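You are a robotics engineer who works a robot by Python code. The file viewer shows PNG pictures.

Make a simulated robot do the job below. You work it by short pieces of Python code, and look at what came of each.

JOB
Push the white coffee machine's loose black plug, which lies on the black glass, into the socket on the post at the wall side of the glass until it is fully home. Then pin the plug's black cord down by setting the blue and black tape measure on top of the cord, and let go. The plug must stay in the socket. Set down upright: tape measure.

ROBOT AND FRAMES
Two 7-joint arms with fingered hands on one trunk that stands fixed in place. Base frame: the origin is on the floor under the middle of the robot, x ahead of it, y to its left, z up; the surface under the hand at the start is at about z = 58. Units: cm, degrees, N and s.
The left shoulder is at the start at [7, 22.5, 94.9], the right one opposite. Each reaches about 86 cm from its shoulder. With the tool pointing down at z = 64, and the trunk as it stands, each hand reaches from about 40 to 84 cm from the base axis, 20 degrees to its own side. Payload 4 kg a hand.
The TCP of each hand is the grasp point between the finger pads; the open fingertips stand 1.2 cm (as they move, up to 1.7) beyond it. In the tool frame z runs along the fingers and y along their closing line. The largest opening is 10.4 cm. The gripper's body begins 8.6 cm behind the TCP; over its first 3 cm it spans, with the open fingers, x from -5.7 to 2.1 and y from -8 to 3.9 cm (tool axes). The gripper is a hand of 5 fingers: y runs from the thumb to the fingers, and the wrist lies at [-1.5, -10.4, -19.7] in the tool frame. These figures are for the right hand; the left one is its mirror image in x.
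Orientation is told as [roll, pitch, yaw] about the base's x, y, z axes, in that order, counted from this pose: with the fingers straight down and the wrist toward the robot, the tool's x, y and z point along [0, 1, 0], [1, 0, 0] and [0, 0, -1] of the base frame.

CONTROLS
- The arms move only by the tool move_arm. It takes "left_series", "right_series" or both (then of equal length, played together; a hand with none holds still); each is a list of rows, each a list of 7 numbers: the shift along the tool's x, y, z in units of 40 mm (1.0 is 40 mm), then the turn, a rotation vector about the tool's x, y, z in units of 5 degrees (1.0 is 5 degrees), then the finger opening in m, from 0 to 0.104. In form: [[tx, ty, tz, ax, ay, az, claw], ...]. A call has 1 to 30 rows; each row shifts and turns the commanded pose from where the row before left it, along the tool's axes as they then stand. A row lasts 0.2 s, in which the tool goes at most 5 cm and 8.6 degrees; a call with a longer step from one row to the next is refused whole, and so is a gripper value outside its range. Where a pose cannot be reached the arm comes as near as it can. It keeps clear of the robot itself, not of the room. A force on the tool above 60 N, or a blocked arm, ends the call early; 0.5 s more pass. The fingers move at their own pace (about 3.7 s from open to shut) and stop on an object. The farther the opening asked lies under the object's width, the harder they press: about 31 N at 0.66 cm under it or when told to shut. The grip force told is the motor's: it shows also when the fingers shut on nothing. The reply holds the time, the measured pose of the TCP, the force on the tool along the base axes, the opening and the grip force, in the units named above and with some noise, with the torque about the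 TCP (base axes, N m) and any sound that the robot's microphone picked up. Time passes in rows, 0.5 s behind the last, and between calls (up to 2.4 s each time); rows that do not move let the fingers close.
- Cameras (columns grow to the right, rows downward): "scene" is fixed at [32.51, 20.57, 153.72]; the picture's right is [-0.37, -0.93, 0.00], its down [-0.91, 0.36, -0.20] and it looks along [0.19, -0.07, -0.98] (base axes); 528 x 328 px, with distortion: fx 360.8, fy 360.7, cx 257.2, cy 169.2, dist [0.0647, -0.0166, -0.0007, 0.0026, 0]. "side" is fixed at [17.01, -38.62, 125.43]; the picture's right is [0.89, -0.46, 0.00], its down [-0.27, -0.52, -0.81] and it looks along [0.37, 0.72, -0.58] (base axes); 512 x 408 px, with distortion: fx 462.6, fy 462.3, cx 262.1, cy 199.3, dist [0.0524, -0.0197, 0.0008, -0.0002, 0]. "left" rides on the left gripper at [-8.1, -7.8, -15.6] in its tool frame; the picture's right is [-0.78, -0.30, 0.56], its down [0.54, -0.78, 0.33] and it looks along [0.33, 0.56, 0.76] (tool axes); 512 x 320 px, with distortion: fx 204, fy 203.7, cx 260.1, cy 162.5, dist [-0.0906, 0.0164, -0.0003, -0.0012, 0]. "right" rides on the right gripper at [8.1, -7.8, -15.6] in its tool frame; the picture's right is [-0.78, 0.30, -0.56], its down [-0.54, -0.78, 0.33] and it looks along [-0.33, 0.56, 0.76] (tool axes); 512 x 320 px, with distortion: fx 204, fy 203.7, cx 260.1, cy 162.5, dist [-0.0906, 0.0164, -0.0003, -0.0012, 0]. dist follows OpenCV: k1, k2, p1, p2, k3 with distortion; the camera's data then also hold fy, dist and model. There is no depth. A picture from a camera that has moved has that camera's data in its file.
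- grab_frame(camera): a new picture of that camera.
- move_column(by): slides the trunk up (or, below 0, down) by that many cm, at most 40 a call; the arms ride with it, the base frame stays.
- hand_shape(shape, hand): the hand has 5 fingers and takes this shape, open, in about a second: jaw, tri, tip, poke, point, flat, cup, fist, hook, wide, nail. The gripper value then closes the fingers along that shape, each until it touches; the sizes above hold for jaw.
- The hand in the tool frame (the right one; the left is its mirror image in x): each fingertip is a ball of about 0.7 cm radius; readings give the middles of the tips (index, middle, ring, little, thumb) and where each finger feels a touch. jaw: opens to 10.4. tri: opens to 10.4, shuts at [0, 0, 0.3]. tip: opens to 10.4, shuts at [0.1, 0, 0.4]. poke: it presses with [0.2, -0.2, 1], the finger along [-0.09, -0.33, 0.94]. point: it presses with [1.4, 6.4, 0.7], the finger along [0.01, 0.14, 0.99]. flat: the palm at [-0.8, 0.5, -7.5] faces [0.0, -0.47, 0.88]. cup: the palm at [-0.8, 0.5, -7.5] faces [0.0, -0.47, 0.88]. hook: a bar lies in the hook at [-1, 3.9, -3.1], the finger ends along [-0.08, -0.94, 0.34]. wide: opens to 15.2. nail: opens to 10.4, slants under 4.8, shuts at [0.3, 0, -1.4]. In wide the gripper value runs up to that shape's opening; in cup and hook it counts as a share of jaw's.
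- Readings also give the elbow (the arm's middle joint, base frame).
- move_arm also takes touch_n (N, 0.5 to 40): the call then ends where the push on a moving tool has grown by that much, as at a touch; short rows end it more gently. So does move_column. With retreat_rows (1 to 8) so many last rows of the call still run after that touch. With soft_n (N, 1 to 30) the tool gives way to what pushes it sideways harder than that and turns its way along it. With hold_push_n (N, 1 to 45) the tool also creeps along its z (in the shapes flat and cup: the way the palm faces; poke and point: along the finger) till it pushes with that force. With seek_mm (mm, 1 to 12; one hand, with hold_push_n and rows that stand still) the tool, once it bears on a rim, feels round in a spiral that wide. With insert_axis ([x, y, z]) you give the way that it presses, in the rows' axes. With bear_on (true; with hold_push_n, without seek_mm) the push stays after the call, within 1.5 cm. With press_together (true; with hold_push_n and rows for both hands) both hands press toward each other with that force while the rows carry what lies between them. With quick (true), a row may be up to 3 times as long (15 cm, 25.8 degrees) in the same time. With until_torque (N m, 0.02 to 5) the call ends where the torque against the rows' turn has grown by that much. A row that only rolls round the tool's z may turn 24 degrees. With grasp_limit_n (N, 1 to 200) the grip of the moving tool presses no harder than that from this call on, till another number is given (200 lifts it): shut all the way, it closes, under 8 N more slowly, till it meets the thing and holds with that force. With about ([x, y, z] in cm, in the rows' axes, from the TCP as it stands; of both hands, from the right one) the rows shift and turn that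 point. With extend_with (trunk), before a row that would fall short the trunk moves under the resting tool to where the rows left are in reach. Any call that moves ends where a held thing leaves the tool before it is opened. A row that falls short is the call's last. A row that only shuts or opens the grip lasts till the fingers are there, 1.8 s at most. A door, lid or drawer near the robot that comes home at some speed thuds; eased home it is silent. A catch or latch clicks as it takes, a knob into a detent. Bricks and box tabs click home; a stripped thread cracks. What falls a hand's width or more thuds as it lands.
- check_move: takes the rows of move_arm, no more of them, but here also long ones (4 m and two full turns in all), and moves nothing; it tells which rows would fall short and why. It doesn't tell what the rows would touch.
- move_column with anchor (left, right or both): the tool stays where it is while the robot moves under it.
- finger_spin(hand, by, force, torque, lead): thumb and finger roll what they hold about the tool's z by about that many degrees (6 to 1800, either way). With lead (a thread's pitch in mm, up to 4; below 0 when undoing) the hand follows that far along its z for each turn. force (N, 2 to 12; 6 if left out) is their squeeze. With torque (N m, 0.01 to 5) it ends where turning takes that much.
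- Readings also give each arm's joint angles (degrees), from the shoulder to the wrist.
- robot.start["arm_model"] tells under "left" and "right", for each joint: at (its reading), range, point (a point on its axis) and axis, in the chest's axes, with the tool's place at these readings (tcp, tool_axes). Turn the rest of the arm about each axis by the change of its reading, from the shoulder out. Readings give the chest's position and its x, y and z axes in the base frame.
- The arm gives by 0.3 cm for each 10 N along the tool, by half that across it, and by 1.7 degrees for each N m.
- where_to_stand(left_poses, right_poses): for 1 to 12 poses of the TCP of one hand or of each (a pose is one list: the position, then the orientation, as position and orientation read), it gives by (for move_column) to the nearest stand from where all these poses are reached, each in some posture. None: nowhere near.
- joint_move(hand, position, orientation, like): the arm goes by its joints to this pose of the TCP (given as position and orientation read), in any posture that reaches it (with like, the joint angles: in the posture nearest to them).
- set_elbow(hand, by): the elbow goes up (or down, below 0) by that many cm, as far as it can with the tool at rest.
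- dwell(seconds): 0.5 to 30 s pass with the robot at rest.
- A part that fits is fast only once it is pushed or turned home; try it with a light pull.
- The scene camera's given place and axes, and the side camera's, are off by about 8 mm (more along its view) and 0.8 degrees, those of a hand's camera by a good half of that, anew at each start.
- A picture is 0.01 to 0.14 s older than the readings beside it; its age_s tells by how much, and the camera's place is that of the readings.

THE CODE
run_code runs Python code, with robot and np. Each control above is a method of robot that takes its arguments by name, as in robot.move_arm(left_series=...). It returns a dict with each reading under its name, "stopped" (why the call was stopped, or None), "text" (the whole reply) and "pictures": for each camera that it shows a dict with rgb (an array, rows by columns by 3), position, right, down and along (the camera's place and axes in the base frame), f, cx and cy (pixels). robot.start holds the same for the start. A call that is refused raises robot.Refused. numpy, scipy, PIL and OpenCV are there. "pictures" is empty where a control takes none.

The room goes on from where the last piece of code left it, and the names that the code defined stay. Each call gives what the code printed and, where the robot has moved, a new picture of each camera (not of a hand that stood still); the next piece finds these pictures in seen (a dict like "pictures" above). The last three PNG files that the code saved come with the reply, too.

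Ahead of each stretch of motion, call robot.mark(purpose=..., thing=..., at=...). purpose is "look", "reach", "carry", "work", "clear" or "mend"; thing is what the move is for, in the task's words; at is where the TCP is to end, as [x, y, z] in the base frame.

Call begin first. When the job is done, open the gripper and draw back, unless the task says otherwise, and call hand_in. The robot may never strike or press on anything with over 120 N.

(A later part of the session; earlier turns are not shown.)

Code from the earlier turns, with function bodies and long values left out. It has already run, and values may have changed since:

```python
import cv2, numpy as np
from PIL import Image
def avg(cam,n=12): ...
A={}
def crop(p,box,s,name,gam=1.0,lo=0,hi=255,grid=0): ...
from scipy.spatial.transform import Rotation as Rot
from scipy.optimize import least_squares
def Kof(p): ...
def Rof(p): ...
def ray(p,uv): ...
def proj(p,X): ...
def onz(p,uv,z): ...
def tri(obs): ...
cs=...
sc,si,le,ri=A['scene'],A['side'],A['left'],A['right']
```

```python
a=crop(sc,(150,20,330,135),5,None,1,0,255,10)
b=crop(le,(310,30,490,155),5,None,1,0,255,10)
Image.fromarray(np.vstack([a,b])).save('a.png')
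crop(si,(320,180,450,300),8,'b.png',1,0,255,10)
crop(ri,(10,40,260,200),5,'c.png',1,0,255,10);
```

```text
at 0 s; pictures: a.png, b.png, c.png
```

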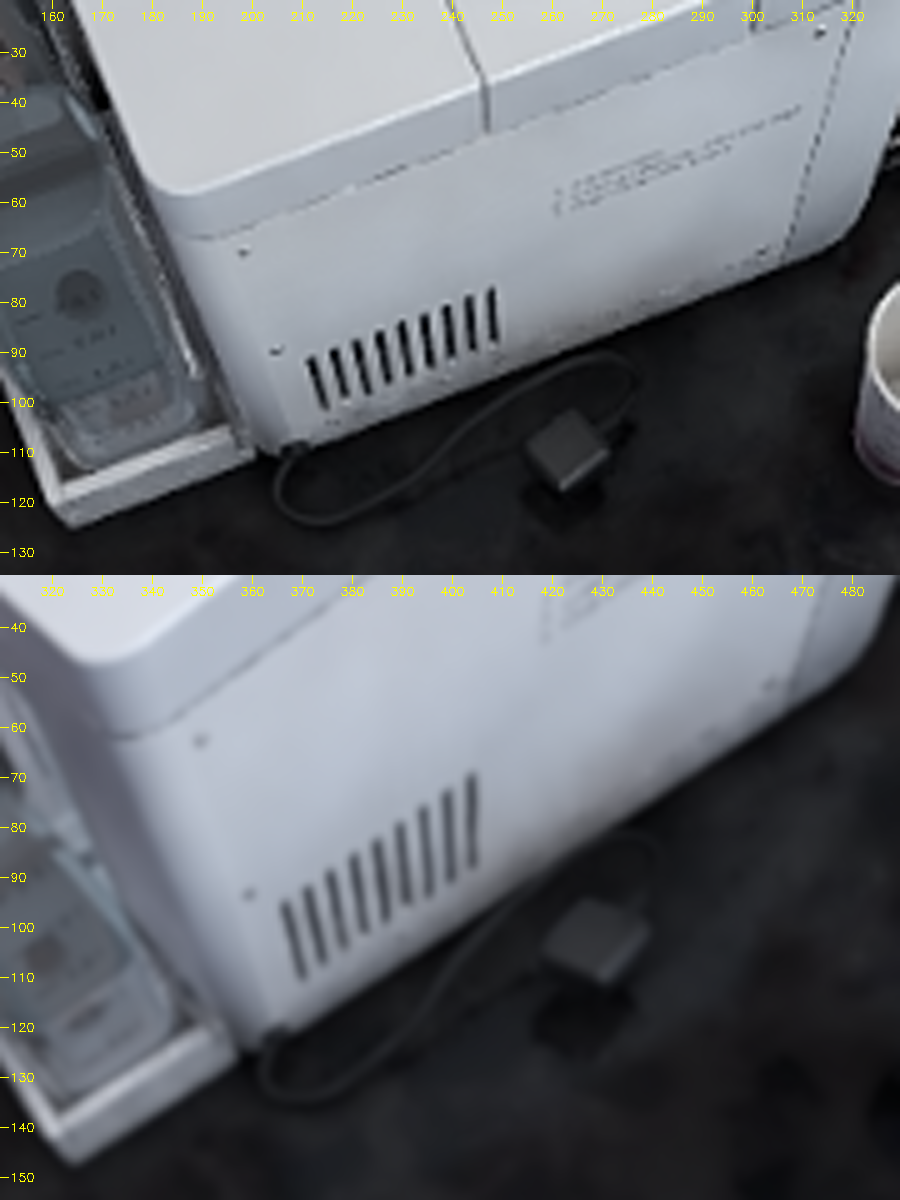

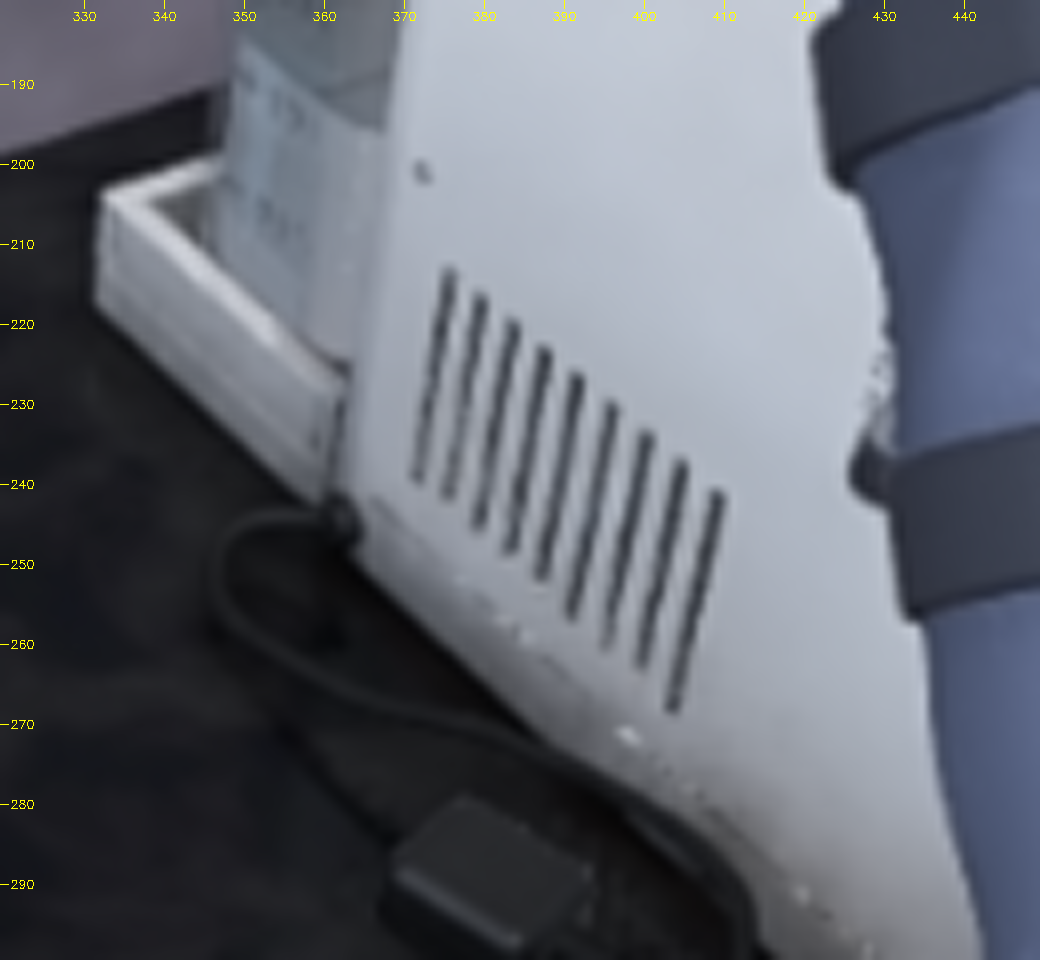

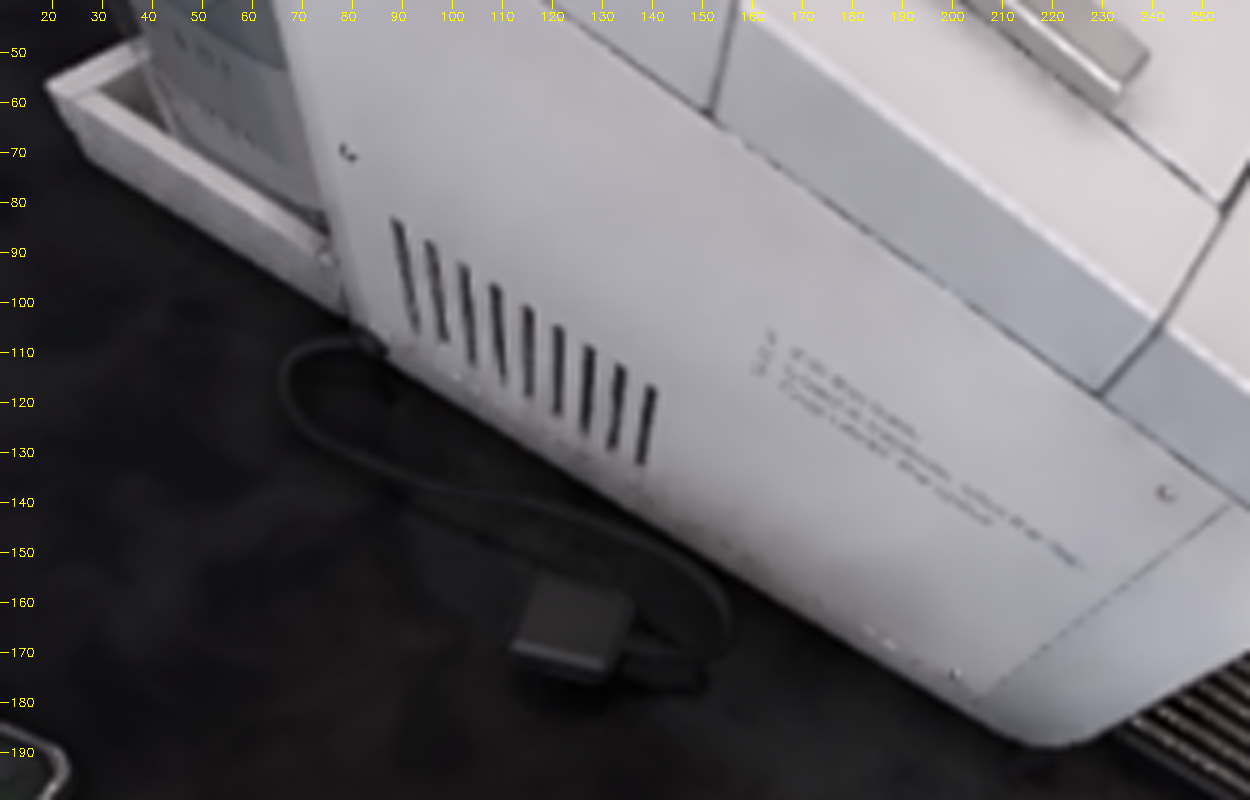

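```python
def px(x0,y0,s,X,Y): return (x0+X/s-0.5,y0+Y/s-0.5)
S1=lambda X,Y:px(150,20,5,X,Y); L1=lambda X,Y:px(310,30,5,X,Y-575); D1=lambda X,Y:px(320,180,8,X,Y); R1=lambda X,Y:px(10,40,5,X,Y)
S2=lambda X,Y:px(135,150,8,X,Y); D2=lambda X,Y:px(190,225,9,X,Y); L2=lambda X,Y:px(340,155,8,X,Y)
V={'sc':('scene',sc),'si':('side',si),'le':('left',le),'ri':('right',ri)}
F={
'screwM':{'sc':S1(277,352),'le':L1(249,894),'si':D1(422,173),'ri':R1(349,151)},
'screwT':{'sc':S1(243,252),'le':L1(200,741)},
'screwB':{'sc':S1(762,252),'le':L1(769,685),'ri':R1(956,675)},
'screwTR':{'sc':S1(820,33),'ri':R1(1166,491)},
'v1t':{'sc':S1(311,357),'le':L1(285,902),'si':D1(450,268),'ri':R1(396,219)},
'v1b':{'sc':S1(326,408),'le':L1(303,980),'si':D1(417,484),'ri':R1(416,332)},
'v9t':{'sc':S1(492,288),'le':L1(473,774),'si':D1(719,490),'ri':R1(652,386)},
'v9b':{'sc':S1(496,342),'le':L1(473,868),'si':D1(673,714),'ri':R1(641,465)},
'tankb':{'sc':S1(72,529),'le':L1(73,1165),'si':D1(93,301),'ri':R1(88,161)},
'seam':{'sc':S1(487,133),'ri':R1(710,117)},
'p1':{'sc':S2(547,357),'si':D2(579,190),'le':L2(316,415)},
'p2':{'sc':S2(693,299),'si':D2(679,317),'le':L2(483,328)},
'p3':{'sc':S2(837,241),'si':D2(786,458),'le':L2(656,236)},
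'p4':{'sc':S2(603,502),'si':D2(386,256),'le':L2(420,577)},
'p5':{'sc':S2(750,442),'si':D2(481,390),'le':L2(600,488)},
'p6':{'sc':S2(895,383),'si':D2(582,536),'le':L2(787,398)},
'corner':{'sc':S2(333,787),'si':D2(22,148),'le':L2(152,913)},
'basen':{'sc':S2(393,647),'si':D2(201,168),'le':L2(191,755)},
'bolt':{'sc':S2(333,631),'si':D2(215,100),'le':L2(110,738)},
}
def corr(p,d):
    q=dict(p); R=Rof(p)
    R2=Rot.from_rotvec(np.radians(d[3:])).as_matrix().T@R
    q['position']=np.array(p['position'])+R.T@d[:3]; q['right'],q['down'],q['along']=R2
    return q
cams=['scene','side','left','right']
def BA(extra=None):
    names=list(F)
    X0=np.array([tri([(V[v][1],uv) for v,uv in F[n].items()])[0] for n in names])
    def res(x):
        D={c:x[6*i:6*i+6] for i,c in enumerate(cams)}; X=dict(zip(names,x[24:].reshape(-1,3)))
        C={v:corr(p,D[c]) for v,(c,p) in V.items()}
        r=[]
        for n in names:
            for v,uv in F[n].items(): r+=list((proj(C[v],X[n])[0]-uv)/0.35)
        for c in cams:
            k=1 if c in('scene','side') else 0.55
            r+=list(D[c]/(k*np.array([.45,.45,.7,.46,.46,.46])))
        zs=np.array([X['p%d'%i][2] for i in range(1,7)]); r+=list((zs-zs.mean())/0.03)
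        r+=[(X['v1t'][2]-X['v9t'][2])/.05,(X['screwT'][2]-X['screwTR'][2])/.03]+list((X['screwT'][:2]-X['screwM'][:2])/.03)+list((X['screwTR'][:2]-X['screwB'][:2])/.03)
        if extra: r+=list(extra(X,C))
        return np.array(r)
    s=least_squares(res,np.r_[np.zeros(24),X0.ravel()],loss='soft_l1',f_scale=2)
    D={c:s.x[6*i:6*i+6] for i,c in enumerate(cams)}; X=dict(zip(names,s.x[24:].reshape(-1,3)))
    C={v:corr(p,D[c]) for v,(c,p) in V.items()}
    print('cost',s.cost); 
    for c in cams: print(c,D[c])
    for n in names: print(n,X[n],{v:np.round(proj(C[v],X[n])[0]-uv,1).tolist() for v,uv in F[n].items()})
    return D,X,C
D,X,C=BA()
vs=['sc','si','ri','le']
for k,o in cs.items(): print(k,*tri([(C[v],uv) for v,(p,uv) in zip(vs,o)]))
print('plate top near',*tri([(C['si'],(228.5,202.5)),(C['le'],(346.5,227.5))]))
print('plate top far',*tri([(C['si'],(262.5,193)),(C['le'],(330,194))]))
print('cord root',*tri([(C['si'],D1(340,520)),(C['le'],L1(272,1038)),(C['sc'],S1(293,450)),(C['ri'],R1(365,343))]))
```

```text
cost 20.958662182316537
scene [ 0.24 -0.43  0.41  0.34  0.08  0.3 ]
side [ 0.04 -0.5  -0.45  0.26  0.23  0.02]
left [-0.19  0.    0.11  0.23 -0.03 -0.2 ]
right [-0.1   0.27  0.12 -0.12 -0.37 -0.22]
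screwM [71.62 18.03 72.14] {'sc': [-0.1, -0.5], 'le': [-0.1, 0.2], 'si': [0.2, -0.1], 'ri': [-0.3, 0.3]}
screwT [71.62 18.03 82.05] {'sc': [0.1, -0.2], 'le': [0.1, 0.2]}
screwB [71.74 -8.82 62.02] {'sc': [0.2, 0.1], 'le': [0.1, 0.0], 'ri': [-0.1, -0.1]}
screwTR [71.74 -8.82 82.05] {'sc': [0.1, -0.2], 'ri': [-0.1, -0.0]}
v1t [71.6  16.56 70.13] {'sc': [-0.1, -0.0], 'le': [-0.1, -0.1], 'si': [-0.1, -0.1], 'ri': [0.0, 0.2]}
v1b [71.78 16.55 63.  ] {'sc': [0.0, 0.5], 'le': [0.0, -0.0], 'si': [-0.1, -0.1], 'ri': [0.3, -0.2]}
v9t [71.61  6.91 70.13] {'sc': [0.1, 0.1], 'le': [-0.0, -0.2], 'si': [-0.1, 0.1], 'ri': [-0.1, -0.2]}
v9b [71.88  6.88 63.02] {'sc': [-0.3, 0.5], 'le': [-0.2, -0.3], 'si': [0.2, -0.2], 'ri': [0.1, 0.6]}
tankb [72.64 31.83 58.16] {'sc': [-0.2, -0.2], 'le': [0.3, -0.1], 'si': [-0.0, 0.4], 'ri': [-0.1, -0.2]}
seam [71.68  6.77 83.87] {'sc': [-0.0, 0.5], 'ri': [0.2, -0.2]}
p1 [50.06 28.24 61.08] {'sc': [0.1, -0.1], 'si': [-0.0, -0.1], 'le': [0.0, 0.1]}
p2 [50.08 23.22 61.08] {'sc': [0.0, -0.1], 'si': [-0.0, 0.1], 'le': [-0.1, 0.1]}
p3 [50.09 18.2  61.08] {'sc': [0.1, -0.1], 'si': [0.0, 0.0], 'le': [-0.0, 0.1]}
p4 [45.05 28.24 61.08] {'sc': [-0.1, -0.1], 'si': [-0.0, -0.1], 'le': [0.1, 0.0]}
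p5 [45.08 23.18 61.08] {'sc': [-0.0, -0.2], 'si': [0.0, 0.0], 'le': [0.0, 0.1]}
p6 [45.06 18.17 61.08] {'sc': [0.1, -0.0], 'si': [-0.1, 0.0], 'le': [-0.0, -0.0]}
corner [40.11 39.7  57.61] {'sc': [0.4, 0.1], 'si': [0.0, -0.0], 'le': [-0.3, -0.0]}
basen [43.58 36.4  58.08] {'sc': [0.1, -0.0], 'si': [-0.2, 0.0], 'le': [-0.1, -0.1]}
bolt [44.79 38.11 58.53] {'sc': [-0.6, 0.1], 'si': [0.2, 0.0], 'le': [0.5, 0.1]}
far-left [66.15  7.4  62.41] [[0.1, 0.8], [0.5, 0.1], [0.1, -0.9], [0.4, -0.0]]
near-left [63.18  6.45 62.14] [[0.1, 0.2], [0.0, 0.3], [-0.3, -0.3], [0.0, -0.3]]
near-right [64.32  3.28 61.99] [[0.1, -0.2], [-0.1, 0.2], [-0.2, -0.2], [0.0, 0.0]]
far-right [67.23  4.24 62.4 ] [[0.0, -0.0], [-0.0, -0.2], [0.4, -0.4], [0.3, 0.4]]
plate top near [47.99 36.04 68.07] [[0.1, -0.0], [0.0, 0.1]]
plate top far [55.97 35.7  68.2 ] [[-0.2, 0.1], [-0.1, -0.2]]
cord root [71.6  18.96 59.9 ] [[-0.2, 0.2], [0.2, -0.1], [-0.1, 0.2], [0.3, -0.5]]
at 0 s; pictures: none, as the robot has not moved
```

```python
from scipy.interpolate import splprep,splev
def spl(pts,n=300):
    pts=np.array(pts,float); t,u=splprep(pts.T,s=0,k=3); return np.array(splev(np.linspace(0,1,n),t)).T
c_sc=spl([S1(*p) for p in [(293,452),(280,475),(278,497),(295,516),(325,522),(370,508),(415,480),(455,440),(500,400),(550,370),(595,355),(625,362),(636,383),(628,405),(603,428)]],30)
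c_si=spl([D1(*p) for p in [(335,520),(280,516),(235,532),(216,575),(235,625),(300,672),(390,705),(490,730),(590,778),(680,828),(735,880),(745,940)]]+[(411,305),(406,306.5),(398,302.5),(389,298)],600)
for uv in c_sc:
    e=[]
    for j,u2 in enumerate(c_si):
        X_,er=tri([(C['sc'],uv),(C['si'],u2)])
        if 57.3<X_[2]<63.5: e.append((np.abs(er).sum(),j,X_))
    if e:
        b=min(e,key=lambda a:a[0]); print(round(b[0],1),b[1],b[2])
R0=np.array([[0,1,0],[1,0,0],[0,0,-1.]]).T
def ori2R(o): return Rot.from_euler('xyz',o,degrees=True).as_matrix()@R0
def R2ori(R): return Rot.from_matrix(R@R0.T).as_euler('xyz',degrees=True)
for th in (25,32,45):
    print(th,robot.where_to_stand(right_poses=[[65.2,5.3,61.3,-th,0,18.5],[58,25,68,30,0,10],[52,34.5,64.1,90-th,0,0]])['text'])
crop(sc,(285,60,440,185),7,'a.png',0.7,0,255,10)
crop(si,(305,318,380,400),12,'b.png',0.8,0,120,5)
crop(ri,(80,220,145,290),14,'c.png',0.8,0,120,5);
```

```text
0.0 0 [71.48 18.97 59.99]
0.0 20 [70.96 19.76 59.73]
0.0 40 [70.22 20.45 59.39]
0.0 60 [69.36 20.61 58.96]
0.0 80 [68.6  20.14 58.4 ]
0.7 92 [67.97 19.31 58.5 ]
0.5 89 [67.11 18.38 59.8 ]
0.0 77 [66.26 17.45 61.68]
0.0 64 [65.64 16.52 63.44]
0.0 147 [67.18 15.34 59.54]
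0.0 163 [67.24 14.36 59.89]
0.0 181 [67.42 13.39 60.18]
0.0 200 [67.69 12.47 60.47]
0.0 220 [68.02 11.56 60.79]
0.0 240 [68.36 10.67 61.13]
0.0 260 [68.67  9.76 61.46]
0.0 281 [68.97  8.84 61.67]
0.0 302 [69.23  7.89 61.81]
0.0 324 [69.46  6.92 61.93]
0.0 344 [69.56  5.96 62.17]
0.0 363 [69.58  5.   62.48]
0.0 381 [69.55  4.05 62.79]
0.0 398 [69.43  3.11 63.11]
0.0 413 [69.1   2.19 63.48]
0.0 442 [68.82  1.19 63.04]
0.0 475 [68.42  0.4  61.88]
0.0 504 [67.63  0.32 61.12]
0.0 530 [66.87  0.99 60.97]
0.0 564 [66.18  2.08 61.45]
0.0 587 [65.9   2.99 61.41]
25 by: -10.0
32 by: -10.0
45 by: -30.0
at 0 s; pictures: scene, side, a.png, b.png, c.png
```

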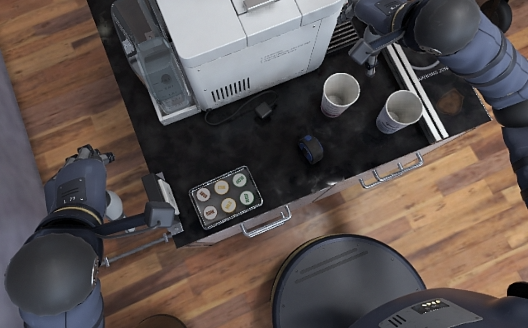

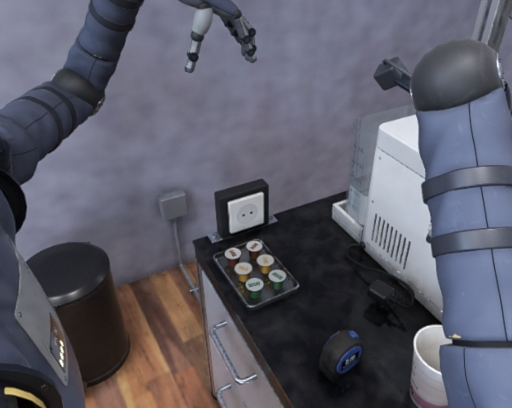

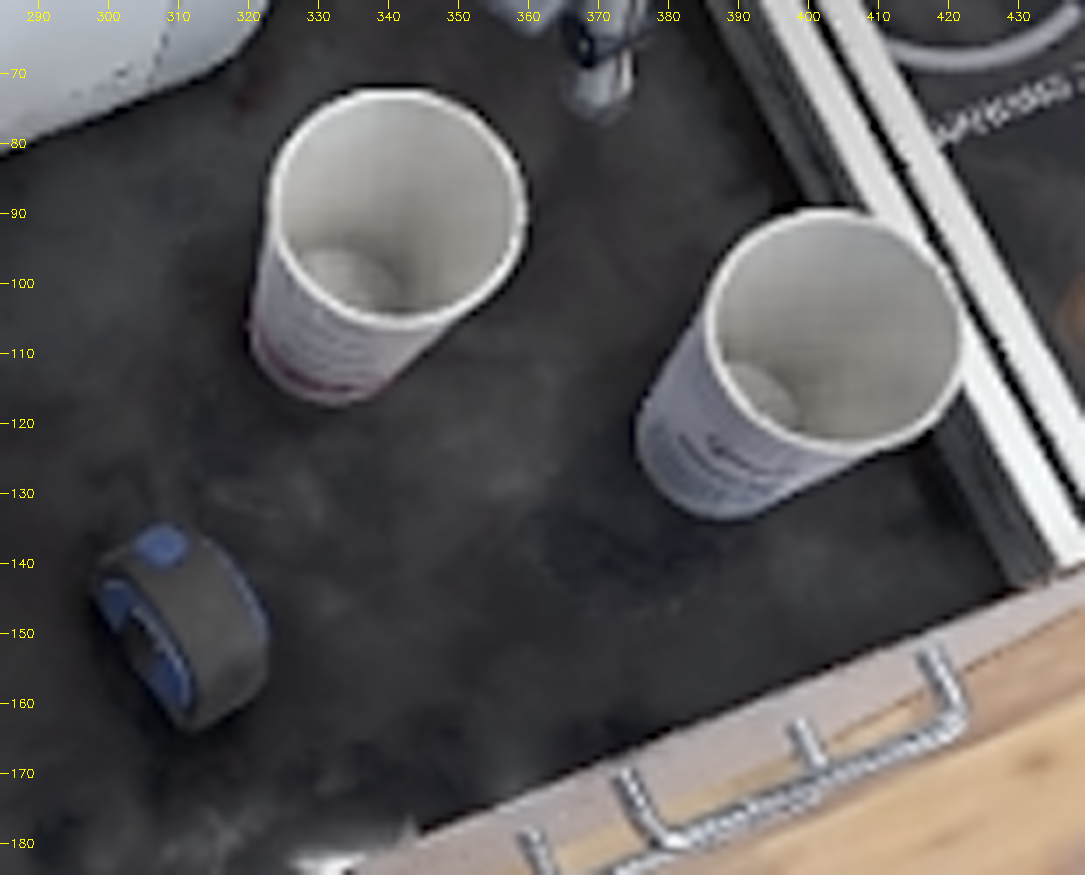

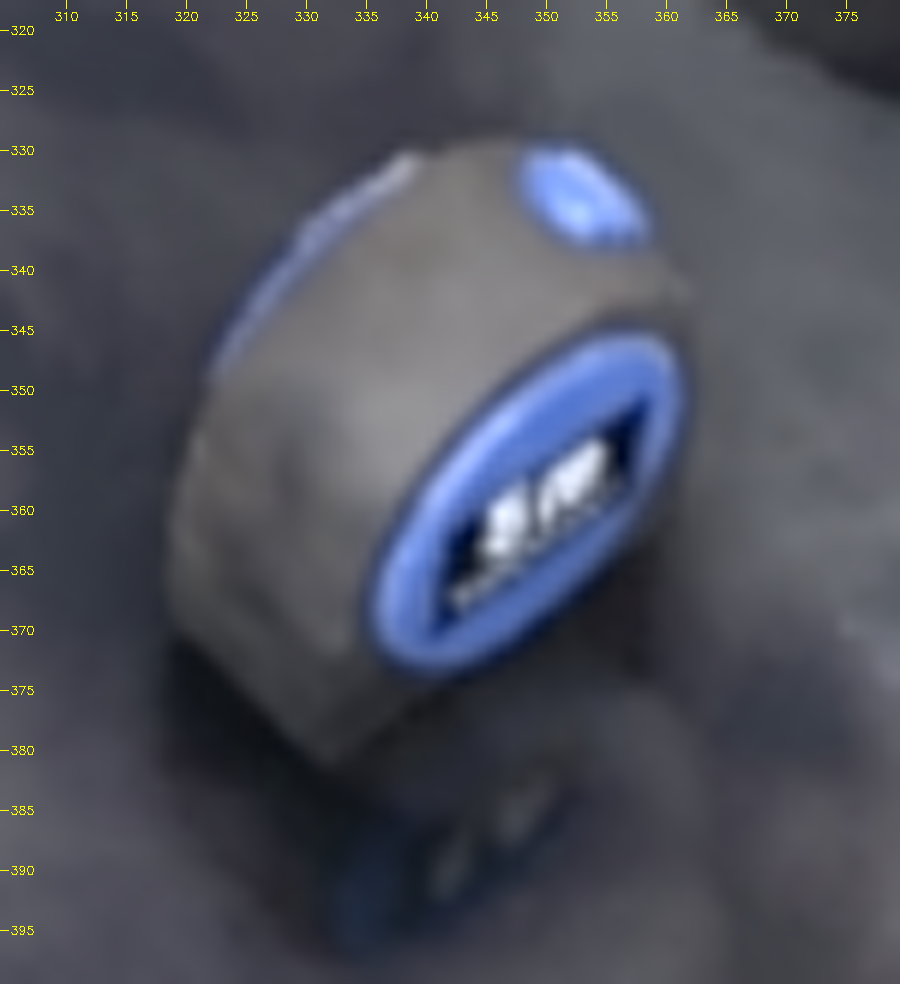

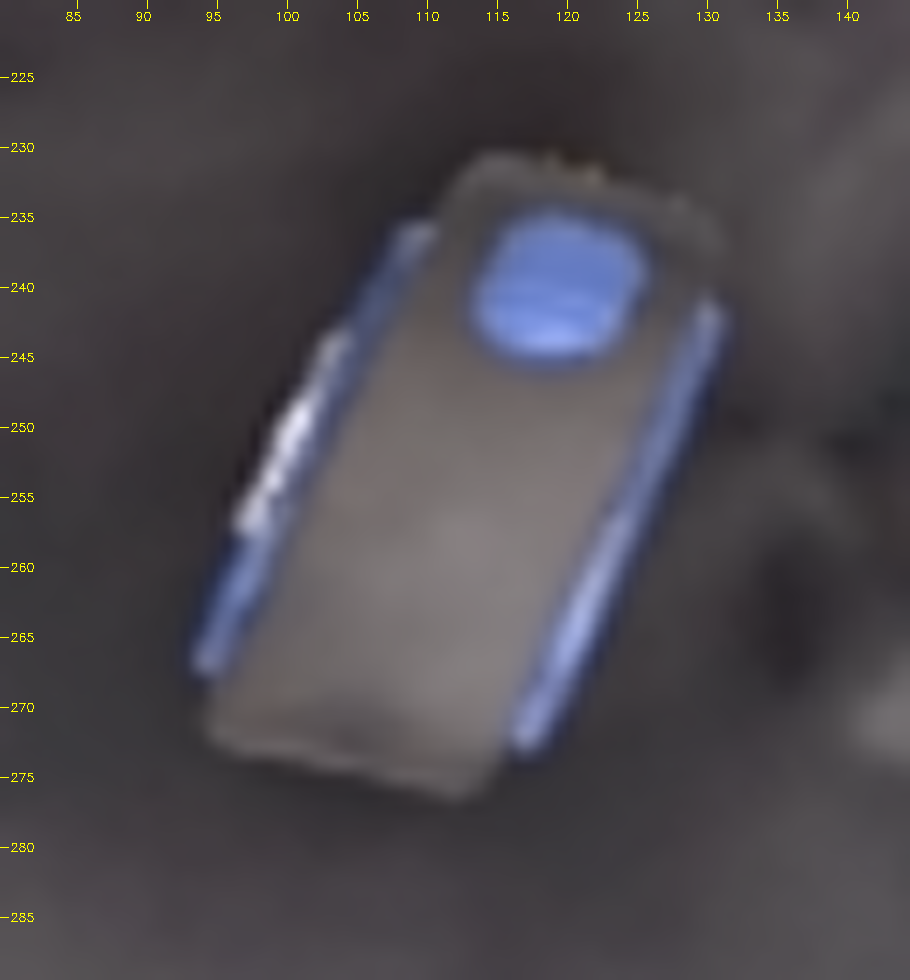

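```python
AM=robot.start['arm_model']
def fk(hand,q,chest=np.array([0.06,-0.02,94.85])):
    m=AM[hand]; R=np.eye(3); t=np.zeros(3); pts=[]
    for i in range(7):
        a=np.array(m['axis'][i]); a=a/np.linalg.norm(a); p=np.array(m['point'][i])
        pts.append(R@p+t+chest)
        Ri=Rot.from_rotvec(a*np.radians(q[i]-m['at'][i])).as_matrix()
        t=R@(p-Ri@p)+t; R=R@Ri
    return R@np.array(m['tcp'])+t+chest, R@np.array(m['tool_axes']).T, np.array(pts)
def ik(hand,p,R,q0,dz=0,wm=0.0):
    rg=np.array(AM[hand]['range']); ch=np.array([0.06,-0.02,94.85+dz])
    def res(q):
        a,B,_=fk(hand,q,ch)
        mg=np.minimum(q-rg[:,0],rg[:,1]-q)
        return np.r_[(a-p)*3,np.degrees(Rot.from_matrix(B@R.T).as_rotvec()),0.002*(q-q0),wm*np.maximum(0,15-mg)]
    s=least_squares(res,np.clip(q0,rg[:,0]+.1,rg[:,1]-.1),bounds=(rg[:,0],rg[:,1]))
    return s.x,np.linalg.norm(s.fun[:6]),fk(hand,s.x,ch)[2]
q0=np.array(robot.start['right_joint angles'])
for dz in (0,-10,-18):
  for th in (15,25,32):
    q,e,pts=ik('right',np.array([65.2,5.3,61.3]),ori2R([-th,0,18.5]),q0,dz,0.02)
    q2,e2,pts2=ik('right',np.array([52,34.5,64.1]),ori2R([90-th,0,0]),q,dz,0.02)
    print(dz,th,q.round(),round(e,2),pts[3].round(),pts[5].round(),'|',q2.round(),round(e2,2),pts2[3].round(),pts2[5].round())
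print('cup1',tri([(C['sc'],(341,89.3)),(C['ri'],(205.5,230))]))
print('button',tri([(C['sc'],(307.5,137.6)),(C['ri'],(119.4,239.8)),(C['si'],(353.2,334))]))
```

```text
0 15 [ 63.  -1. -72.  63.  23. -73.  40.] 0.0 [ 37. -20.  80.] [54.  5. 81.] | [ 36. -16. -64.  59. -15. -14. 121.] 0.0 [ 26. -12.  70.] [42. 15. 68.]
0 25 [ 65.  -5. -78.  59.  19. -77.  40.] 0.0 [ 37. -18.  81.] [53.  9. 80.] | [ 45. -14. -74.  62.  -4. -27. 121.] 0.0 [ 30. -13.  73.] [42. 16. 71.]
0 32 [ 66.  -8. -82.  56.  16. -80.  40.] 0.0 [ 37. -16.  82.] [52. 11. 79.] | [ 50. -15. -79.  63.   3. -34. 118.] 0.0 [ 31. -12.  75.] [42. 17. 73.]
-10 15 [ 71.   0. -68.  69.  29. -83.  37.] 0.0 [ 38. -21.  75.] [54.  5. 81.] | [ 46. -12. -68.  73.  -2. -30. 121.] 0.0 [ 31. -14.  63.] [42. 15. 68.]
-10 25 [ 73.  -3. -73.  66.  25. -87.  36.] 0.0 [ 39. -19.  76.] [53.  9. 80.] | [ 55. -12. -74.  74.   8. -40. 118.] 0.0 [ 33. -14.  67.] [42. 16. 71.]
-10 32 [ 74.  -6. -77.  64.  23. -89.  36.] 0.0 [ 39. -17.  77.] [52. 11. 79.] | [ 61. -13. -78.  73.  15. -46. 117.] 0.0 [ 35. -13.  70.] [42. 17. 73.]
-18 15 [ 78.  -1. -64.  69.  34. -90.  34.] 0.0 [ 39. -20.  71.] [54.  5. 81.] | [ 56. -12. -69.  79.   7. -39. 123.] 0.0 [ 34. -14.  60.] [42. 15. 68.]
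-18 25 [ 81.  -4. -69.  67.  30. -93.  33.] 0.0 [ 39. -18.  72.] [53.  9. 80.] | [ 65. -12. -73.  79.  17. -47. 120.] 0.0 [ 36. -14.  64.] [42. 16. 71.]
-18 32 [ 82.  -7. -73.  65.  27. -95.  32.] 0.0 [ 39. -17.  73.] [52. 11. 79.] | [ 72. -13. -77.  77.  24. -52. 118.] 0.0 [ 37. -13.  67.] [42. 17. 73.]
cup1 (array([ 59.37, -12.59,  71.59]), [[0.8, 0.2], [-0.5, -1.1]])
button (array([52.97, -1.98, 64.36]), [[0.2, 0.3], [0.7, -0.6], [-0.3, -0.2]])
at 0 s; pictures: none, as the robot has not moved
```

```python
last=dict(robot.start)
def pose(hand='right',r=None):
    r=r or last
    return np.array(r[hand+'_position'],float),ori2R(r[hand+'_orientation'])
def rows_from(p0,Rr,poses):
    rows=[]
    for p,R,w in poses:
        rows.append([*(Rr.T@(np.array(p)-p0)/4.0),*(np.degrees(Rot.from_matrix(Rr.T@R).as_rotvec())/5.0),w/100.])
        p0,Rr=np.array(p,float),R
    return [[float(v) for v in r] for r in rows]
for th in (18,25,30):
    p,R=pose()
    G=ori2R([-th,0,18.5]); g=np.array([65.2,5.3,61.3])
    ps=[(g-7*G[:,2],G,5),(g,G,5),(g+[-1,1,5],G,3),([58,22,68],ori2R([25,0,10]),3),([52,31,65],ori2R([90-th,0,0]),3),([52,34.5,64.1],ori2R([90-th,0,0]),3)]
    print(th,robot.check_move(right_series=rows_from(p,R,ps))['text'])
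```

```text
18 every row is in reach
right fingertips at the last pose, as now bent (base frame): [[57.7, 35.0, 64.7], [57.8, 34.5, 63.0], [57.8, 33.6, 61.5], [57.6, 31.4, 60.7], [46.0, 34.7, 64.1]]
25 every row is in reach
right fingertips at the last pose, as now bent (base frame): [[57.7, 35.0, 64.6], [57.8, 34.4, 63.0], [57.8, 33.3, 61.6], [57.6, 30.9, 61.1], [46.0, 34.7, 64.1]]
30 every row is in reach
right fingertips at the last pose, as now bent (base frame): [[57.7, 35.0, 64.5], [57.8, 34.3, 63.0], [57.8, 33.1, 61.8], [57.6, 30.7, 61.4], [46.0, 34.7, 64.1]]
at 0 s; pictures: scene, side
```

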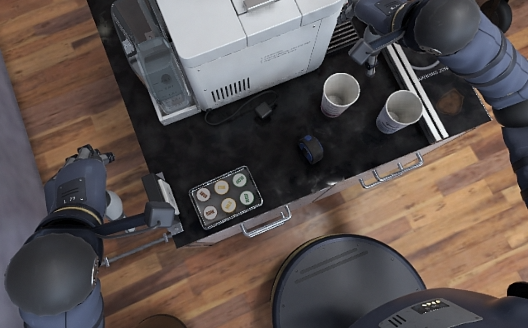

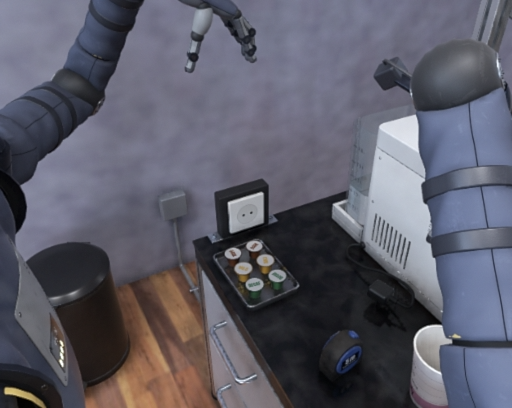

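```python
from scipy.spatial.transform import Slerp, RotationSpline
from scipy.interpolate import CubicSpline, PchipInterpolator
def path(keys,n,w,ts=None):
    # keys: [(p,R)...] incl. start; smooth ease in/out
    Pk=np.array([k[0] for k in keys],float); Rk=Rot.from_matrix([k[1] for k in keys])
    if ts is None:
        d=np.linalg.norm(np.diff(Pk,axis=0),axis=1)+0.3*np.degrees((Rk[:-1].inv()*Rk[1:]).magnitude())+1e-6
        ts=np.r_[0,np.cumsum(d)]/d.sum()
    v=np.minimum(1,np.minimum(np.arange(n)+.7,np.arange(n)[::-1]+.5)/max(1,n*0.25)); u=np.clip(np.cumsum(v)/v.sum(),0,1)
    f=PchipInterpolator(ts,Pk); g=Slerp(ts,Rk)
    return [(f(t),g(t).as_matrix(),w) for t in u]
def brief(r,hand='right'):
    print('t',r['t'],'stopped',r['stopped'])
    for l in r['text'].split('\n'):
        if not l.startswith('left' if hand=='right' else 'right') and not l.startswith('chest axes') and not l.startswith('t:') and not l.startswith('trunk'): print('  ',l)
def go(keys,n,w,hand='right',ts=None,**kw):
    global last
    p,R=pose(hand)
    rows=rows_from(p,R,path([(p,R)]+keys,n,w,ts))
    last=robot.move_arm(**{hand+'_series':rows},**kw); brief(last,hand); return last
th=28
G=ori2R([-th,0,18.5]); g=np.array([65.2,5.3,61.3]); pre=g-7*G[:,2]
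robot.mark(purpose='reach',thing='black plug',at=[float(v) for v in pre])
last=robot.hand_shape(shape='tri',hand='right'); brief(last)
go([(pre+[-1.2,-1,7],ori2R([-23,0,15])),(pre,G)],16,5.0)
A1,_=avg('right',30)
crop(A1,(0,0,512,320),2.5,'a.png',0.6,0,255,20);
```

```text
t 0.9 stopped None
   right_position: [60.11, -10.65, 91.07]
   right_orientation: [0.0, -0.1, 0.0]
   right_wrist_force: [0.8, 0.5, -0.4]
   right_wrist_torque: [-0.01, 0.03, 0.0]
   right_width: 10.25
   right_grasp_force: 0.0
   right_shape: tri
   right_fingertips: [[0.81, 5.76, 0.27], [-0.91, 5.88, 0.34], [-2.52, -0.81, -4.99], [-3.56, -1.01, -5.44], [-0.06, -5.84, 0.14]]
   right_joint angles: [79.8, 20.8, -45.4, 93.8, 45.1, -109.7, 46.9]
   right_elbow: [38.22, -33.13, 90.91]
   chest position: [0.05, -0.02, 94.85]
t 4.5 stopped None
   right_position: [64.07, 8.36, 67.52]
   right_orientation: [-27.9, 0.2, 18.4]
   right_wrist_force: [-0.1, -0.2, 0.1]
   right_wrist_torque: [0.02, 0.01, 0.04]
   right_width: 4.97
   right_grasp_force: 0.0
   right_shape: tri
   right_fingertips: [[0.81, 3.2, 0.49], [-0.9, 3.23, 0.23], [-2.54, -0.67, -5.48], [-3.66, -0.82, -6.01], [-0.1, -3.31, 0.32]]
   right_joint angles: [79.2, -8.9, -91.4, 59.4, 35.4, -81.0, 46.8]
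   right_elbow: [38.7, -15.22, 88.92]
   right joints allow a turn about the tool's z of: [30.0, -70.0]
   chest position: [0.06, -0.02, 94.82]
at 5 s; pictures: scene, right, side, a.png
```

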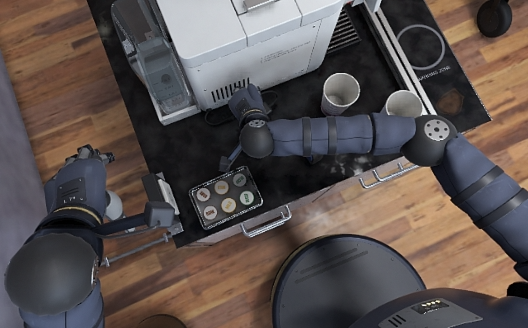

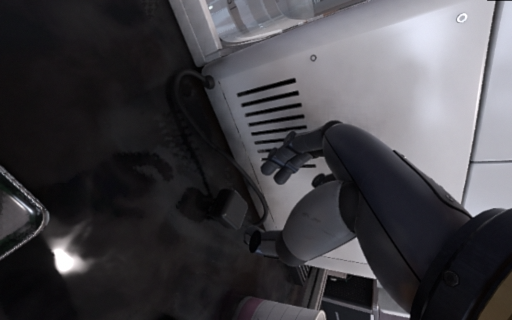

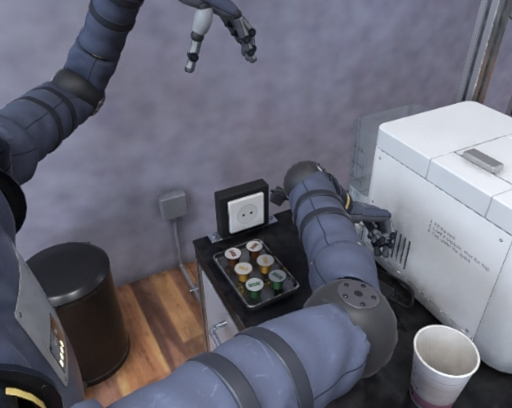

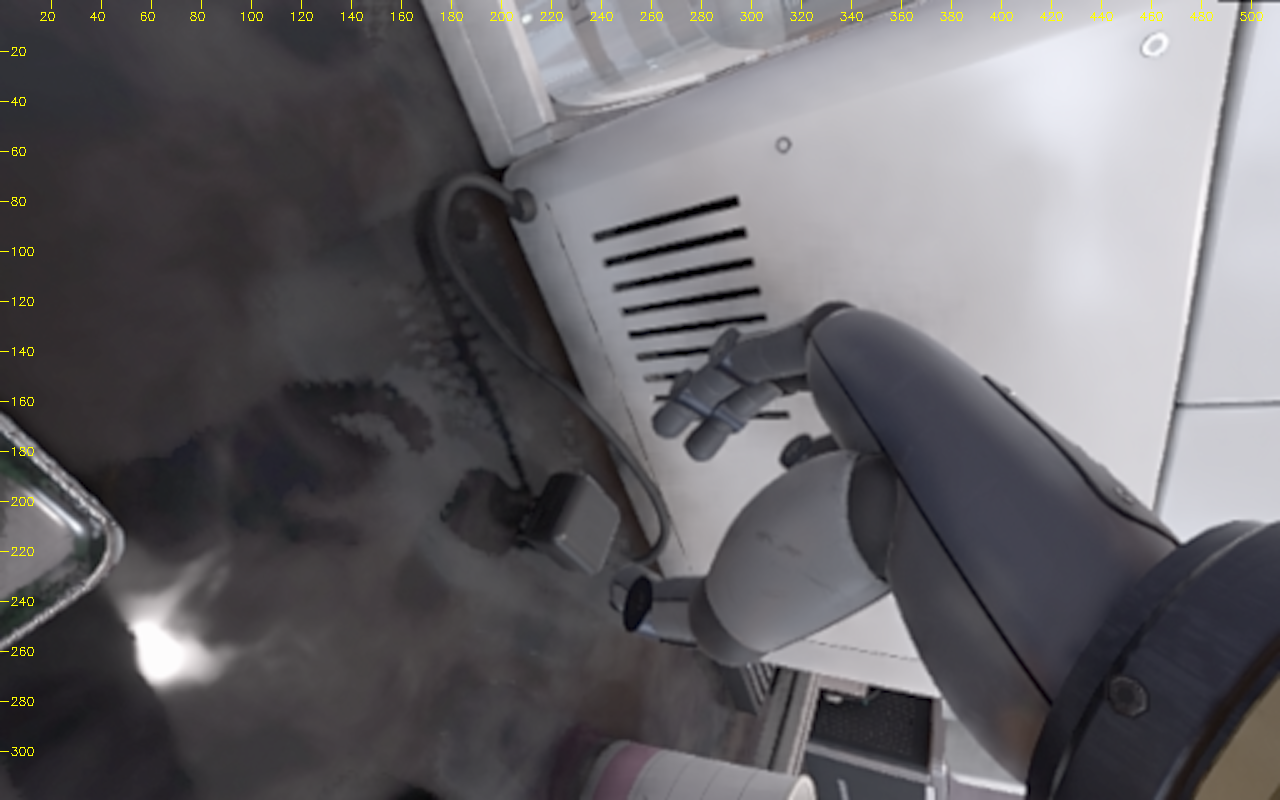

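```python
crop(A1,(168,175,268,240),12,'a.png',0.7,0,70,5)
crop(A1,(190,40,330,180),7,'b.png',1,0,255,10)
AL1,_=avg('left',20)
crop(AL1,(300,40,512,280),4,'c.png',0.7,0,255,10);
```

```text
at 5 s; pictures: a.png, b.png, c.png
```

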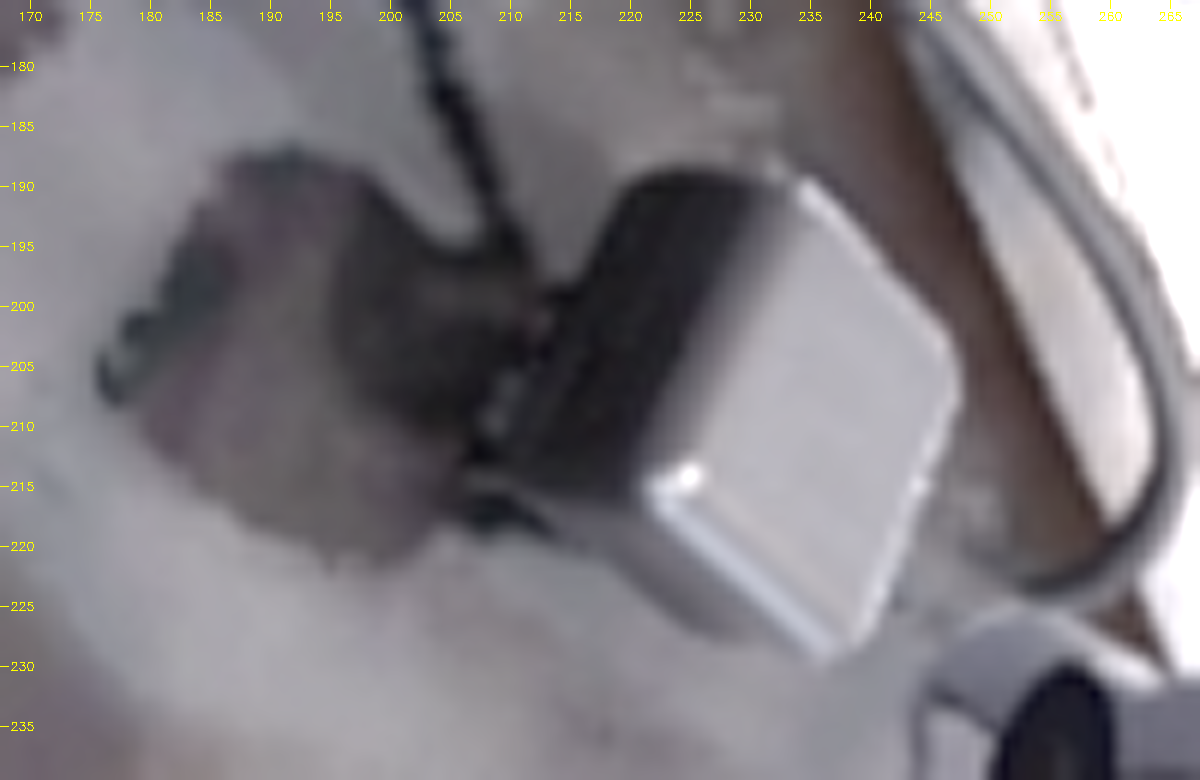

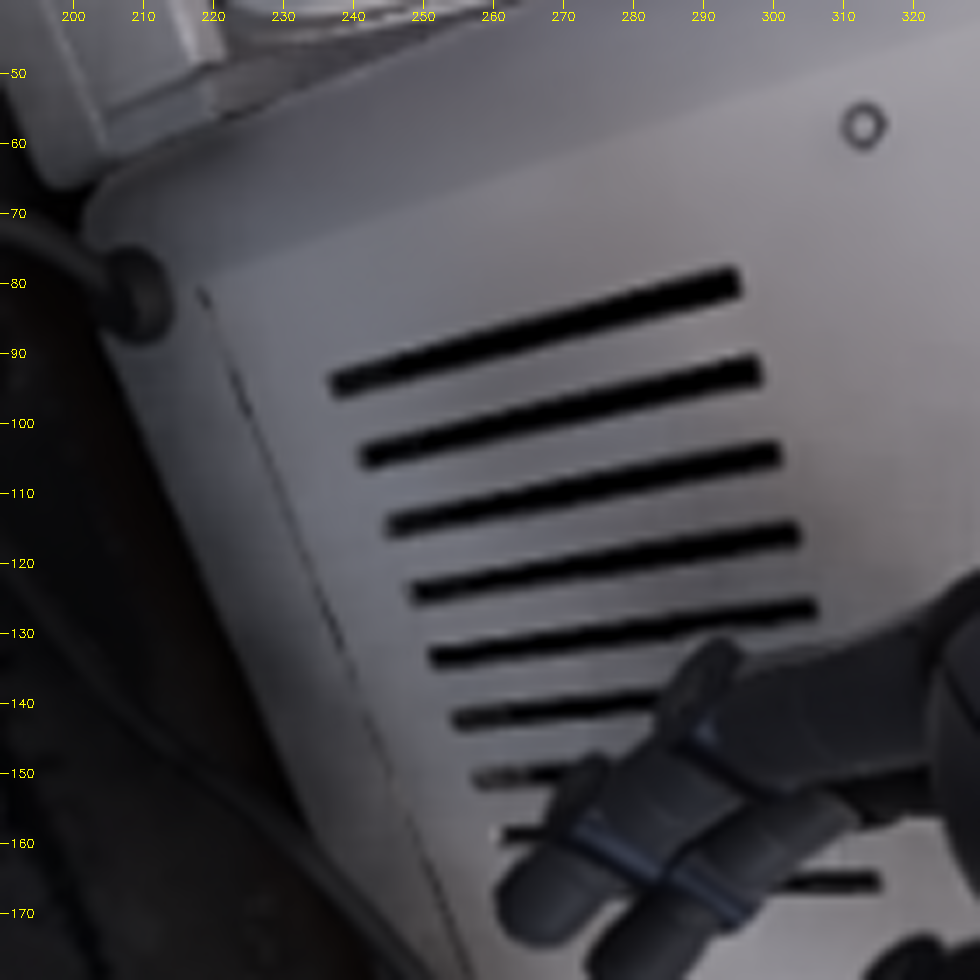

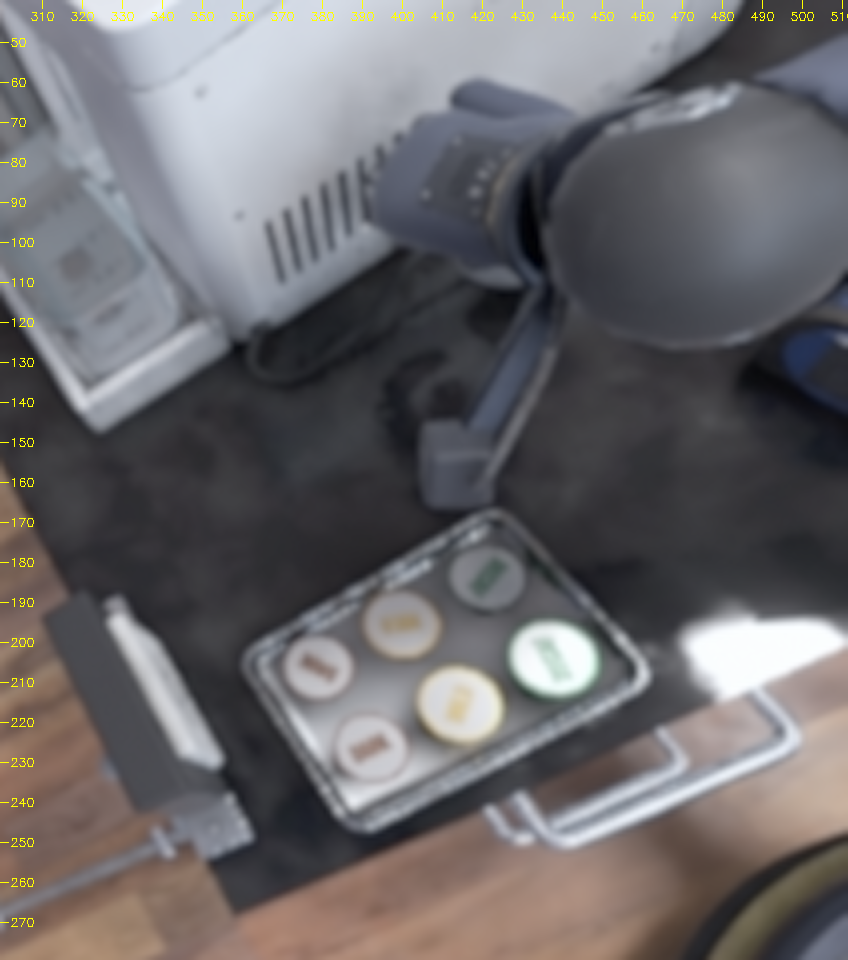

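```python
V['r1']=('right',A1)
Q=lambda X,Y:px(190,40,7,X,Y)
F['screwM']['r1']=Q(864,125); F['screwT']['r1']=px(0,0,2.5,1155,45)
F['v1t']['r1']=Q(740,281); F['v1b']['r1']=Q(331,386); F['v9t']['r1']=Q(881,883)
D,X,C=BA()
for k,o in cs.items(): print(k,*tri([(C[v],uv) for v,(p,uv) in zip(vs,o)]))
def plug_lines(c,Rp,dims,pin=1.9,poff=0.0):
    # plug frame: x = pin-to-pin, y = away from the cord, z = away from the pins ; c= centre of body
    a,b,h=np.array(dims)/2
    cor=np.array([[sx*a,sy*b,sz*h] for sx in(-1,1) for sy in(-1,1) for sz in(-1,1)])
    L=[(cor[i],cor[j]) for i in range(8) for j in range(i) if (np.abs(cor[i]-cor[j])>1e-6).sum()==1]
    for s in(-1,1): L.append((np.array([s*.95,poff,-h]),np.array([s*.95,poff,-h-pin])))
    L.append((np.array([0,-b,0]),np.array([0,-b-1.5,0])))
    return [(c+Rp@u,c+Rp@v) for u,v in L]
def overlay(p,cam,box,s,lines,name=None,cols=None,**kw):
    im=crop(p,box,s,None,**kw)
    for i,(u,v) in enumerate(lines):
        a=(proj(cam,[u,v])-box[:2]+.5)*s
        cv2.line(im,tuple(a[0].round().astype(int)),tuple(a[1].round().astype(int)),(cols[i] if cols else (255,0,0)),1,cv2.LINE_AA)
    if name: Image.fromarray(im).save(name)
    return im
Rp=Rot.from_euler('xyz',[0,-5,18.5],degrees=True).as_matrix()
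L=plug_lines(np.array([65.3,5.3,61.15]),Rp,(3.2,3.5,2.1))
zg=57.9
mir=lambda u:np.array([u[0],u[1],2*zg-u[2]])
LL=L+[(mir(u),mir(v)) for u,v in L]; cols=[(255,0,0)]*len(L)+[(0,255,0)]*len(L)
overlay(A1,C['r1'],(168,175,268,240),12,LL,'a.png',cols,gam=.7,hi=70,grid=5)
overlay(si,C['si'],(355,272,410,335),15,LL,'b.png',cols,gam=.7,hi=70,grid=5);
```

```text
cost 24.20141390754054
scene [ 0.22 -0.43  0.69  0.14  0.03  0.27]
side [-0.04 -0.49  0.03  0.4   0.06  0.09]
left [-0.2   0.1   0.    0.07 -0.03 -0.11]
right [-0.33  0.26  0.11 -0.15 -0.77 -0.3 ]
screwM [71.12 18.23 72.39] {'sc': [-0.0, -0.4], 'le': [0.0, 0.3], 'si': [0.2, -0.1], 'ri': [-0.4, 0.3], 'r1': [0.1, 0.1]}
screwT [71.11 18.23 82.36] {'sc': [0.0, -0.3], 'le': [0.1, -0.0], 'r1': [-0.1, -0.1]}
screwB [71.19 -8.33 62.44] {'sc': [0.2, 0.1], 'le': [0.1, -0.0], 'ri': [-0.1, 0.0]}
screwTR [71.18 -8.33 82.36] {'sc': [0.1, -0.1], 'ri': [-0.1, -0.2]}
v1t [71.13 16.78 70.37] {'sc': [-0.1, -0.0], 'le': [-0.2, 0.0], 'si': [-0.0, 0.0], 'ri': [0.0, 0.2], 'r1': [0.0, 0.0]}
v1b [71.26 16.78 63.39] {'sc': [0.0, 0.4], 'le': [0.0, -0.1], 'si': [-0.1, -0.3], 'ri': [0.3, -0.3], 'r1': [-0.1, 0.1]}
v9t [71.13  7.21 70.37] {'sc': [0.1, 0.1], 'le': [-0.1, -0.1], 'si': [-0.0, 0.2], 'ri': [-0.1, -0.1], 'r1': [0.1, -0.0]}
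v9b [71.37  7.19 63.35] {'sc': [-0.3, 0.5], 'le': [-0.2, -0.3], 'si': [0.1, -0.2], 'ri': [0.1, 0.6]}
tankb [72.06 31.95 58.61] {'sc': [-0.1, -0.1], 'le': [0.3, -0.0], 'si': [-0.0, 0.4], 'ri': [-0.1, -0.3]}
seam [71.3   7.02 83.93] {'sc': [-0.0, 0.5], 'ri': [0.2, -0.1]}
p1 [49.73 28.38 61.46] {'sc': [0.1, -0.1], 'si': [0.0, -0.1], 'le': [0.0, 0.1]}
p2 [49.75 23.39 61.47] {'sc': [0.0, -0.1], 'si': [-0.0, 0.1], 'le': [-0.1, 0.1]}
p3 [49.75 18.4  61.46] {'sc': [0.1, -0.1], 'si': [-0.0, -0.0], 'le': [-0.0, 0.1]}
p4 [44.75 28.37 61.46] {'sc': [-0.1, -0.1], 'si': [-0.0, -0.1], 'le': [0.1, 0.0]}
p5 [44.78 23.35 61.46] {'sc': [0.0, -0.2], 'si': [-0.0, 0.0], 'le': [-0.0, 0.1]}
p6 [44.77 18.37 61.46] {'sc': [0.1, -0.1], 'si': [-0.1, -0.0], 'le': [-0.1, -0.1]}
corner [39.83 39.75 58.06] {'sc': [0.4, 0.1], 'si': [0.1, -0.0], 'le': [-0.3, -0.0]}
basen [43.27 36.48 58.52] {'sc': [0.1, -0.0], 'si': [-0.2, 0.0], 'le': [-0.1, -0.1]}
bolt [44.47 38.18 58.98] {'sc': [-0.6, 0.1], 'si': [0.2, 0.0], 'le': [0.5, 0.1]}
far-left [65.7   7.71 62.74] [[0.1, 0.7], [0.5, 0.1], [0.1, -0.8], [0.3, -0.0]]
near-left [62.76  6.75 62.47] [[0.1, 0.1], [0.0, 0.3], [-0.3, -0.2], [-0.1, -0.3]]
near-right [63.89  3.62 62.32] [[0.1, -0.2], [-0.1, 0.1], [-0.2, -0.1], [-0.0, 0.0]]
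far-right [66.78  4.57 62.73] [[0.0, -0.1], [-0.1, -0.3], [0.5, -0.3], [0.3, 0.5]]
at 5 s; pictures: a.png, b.png
```

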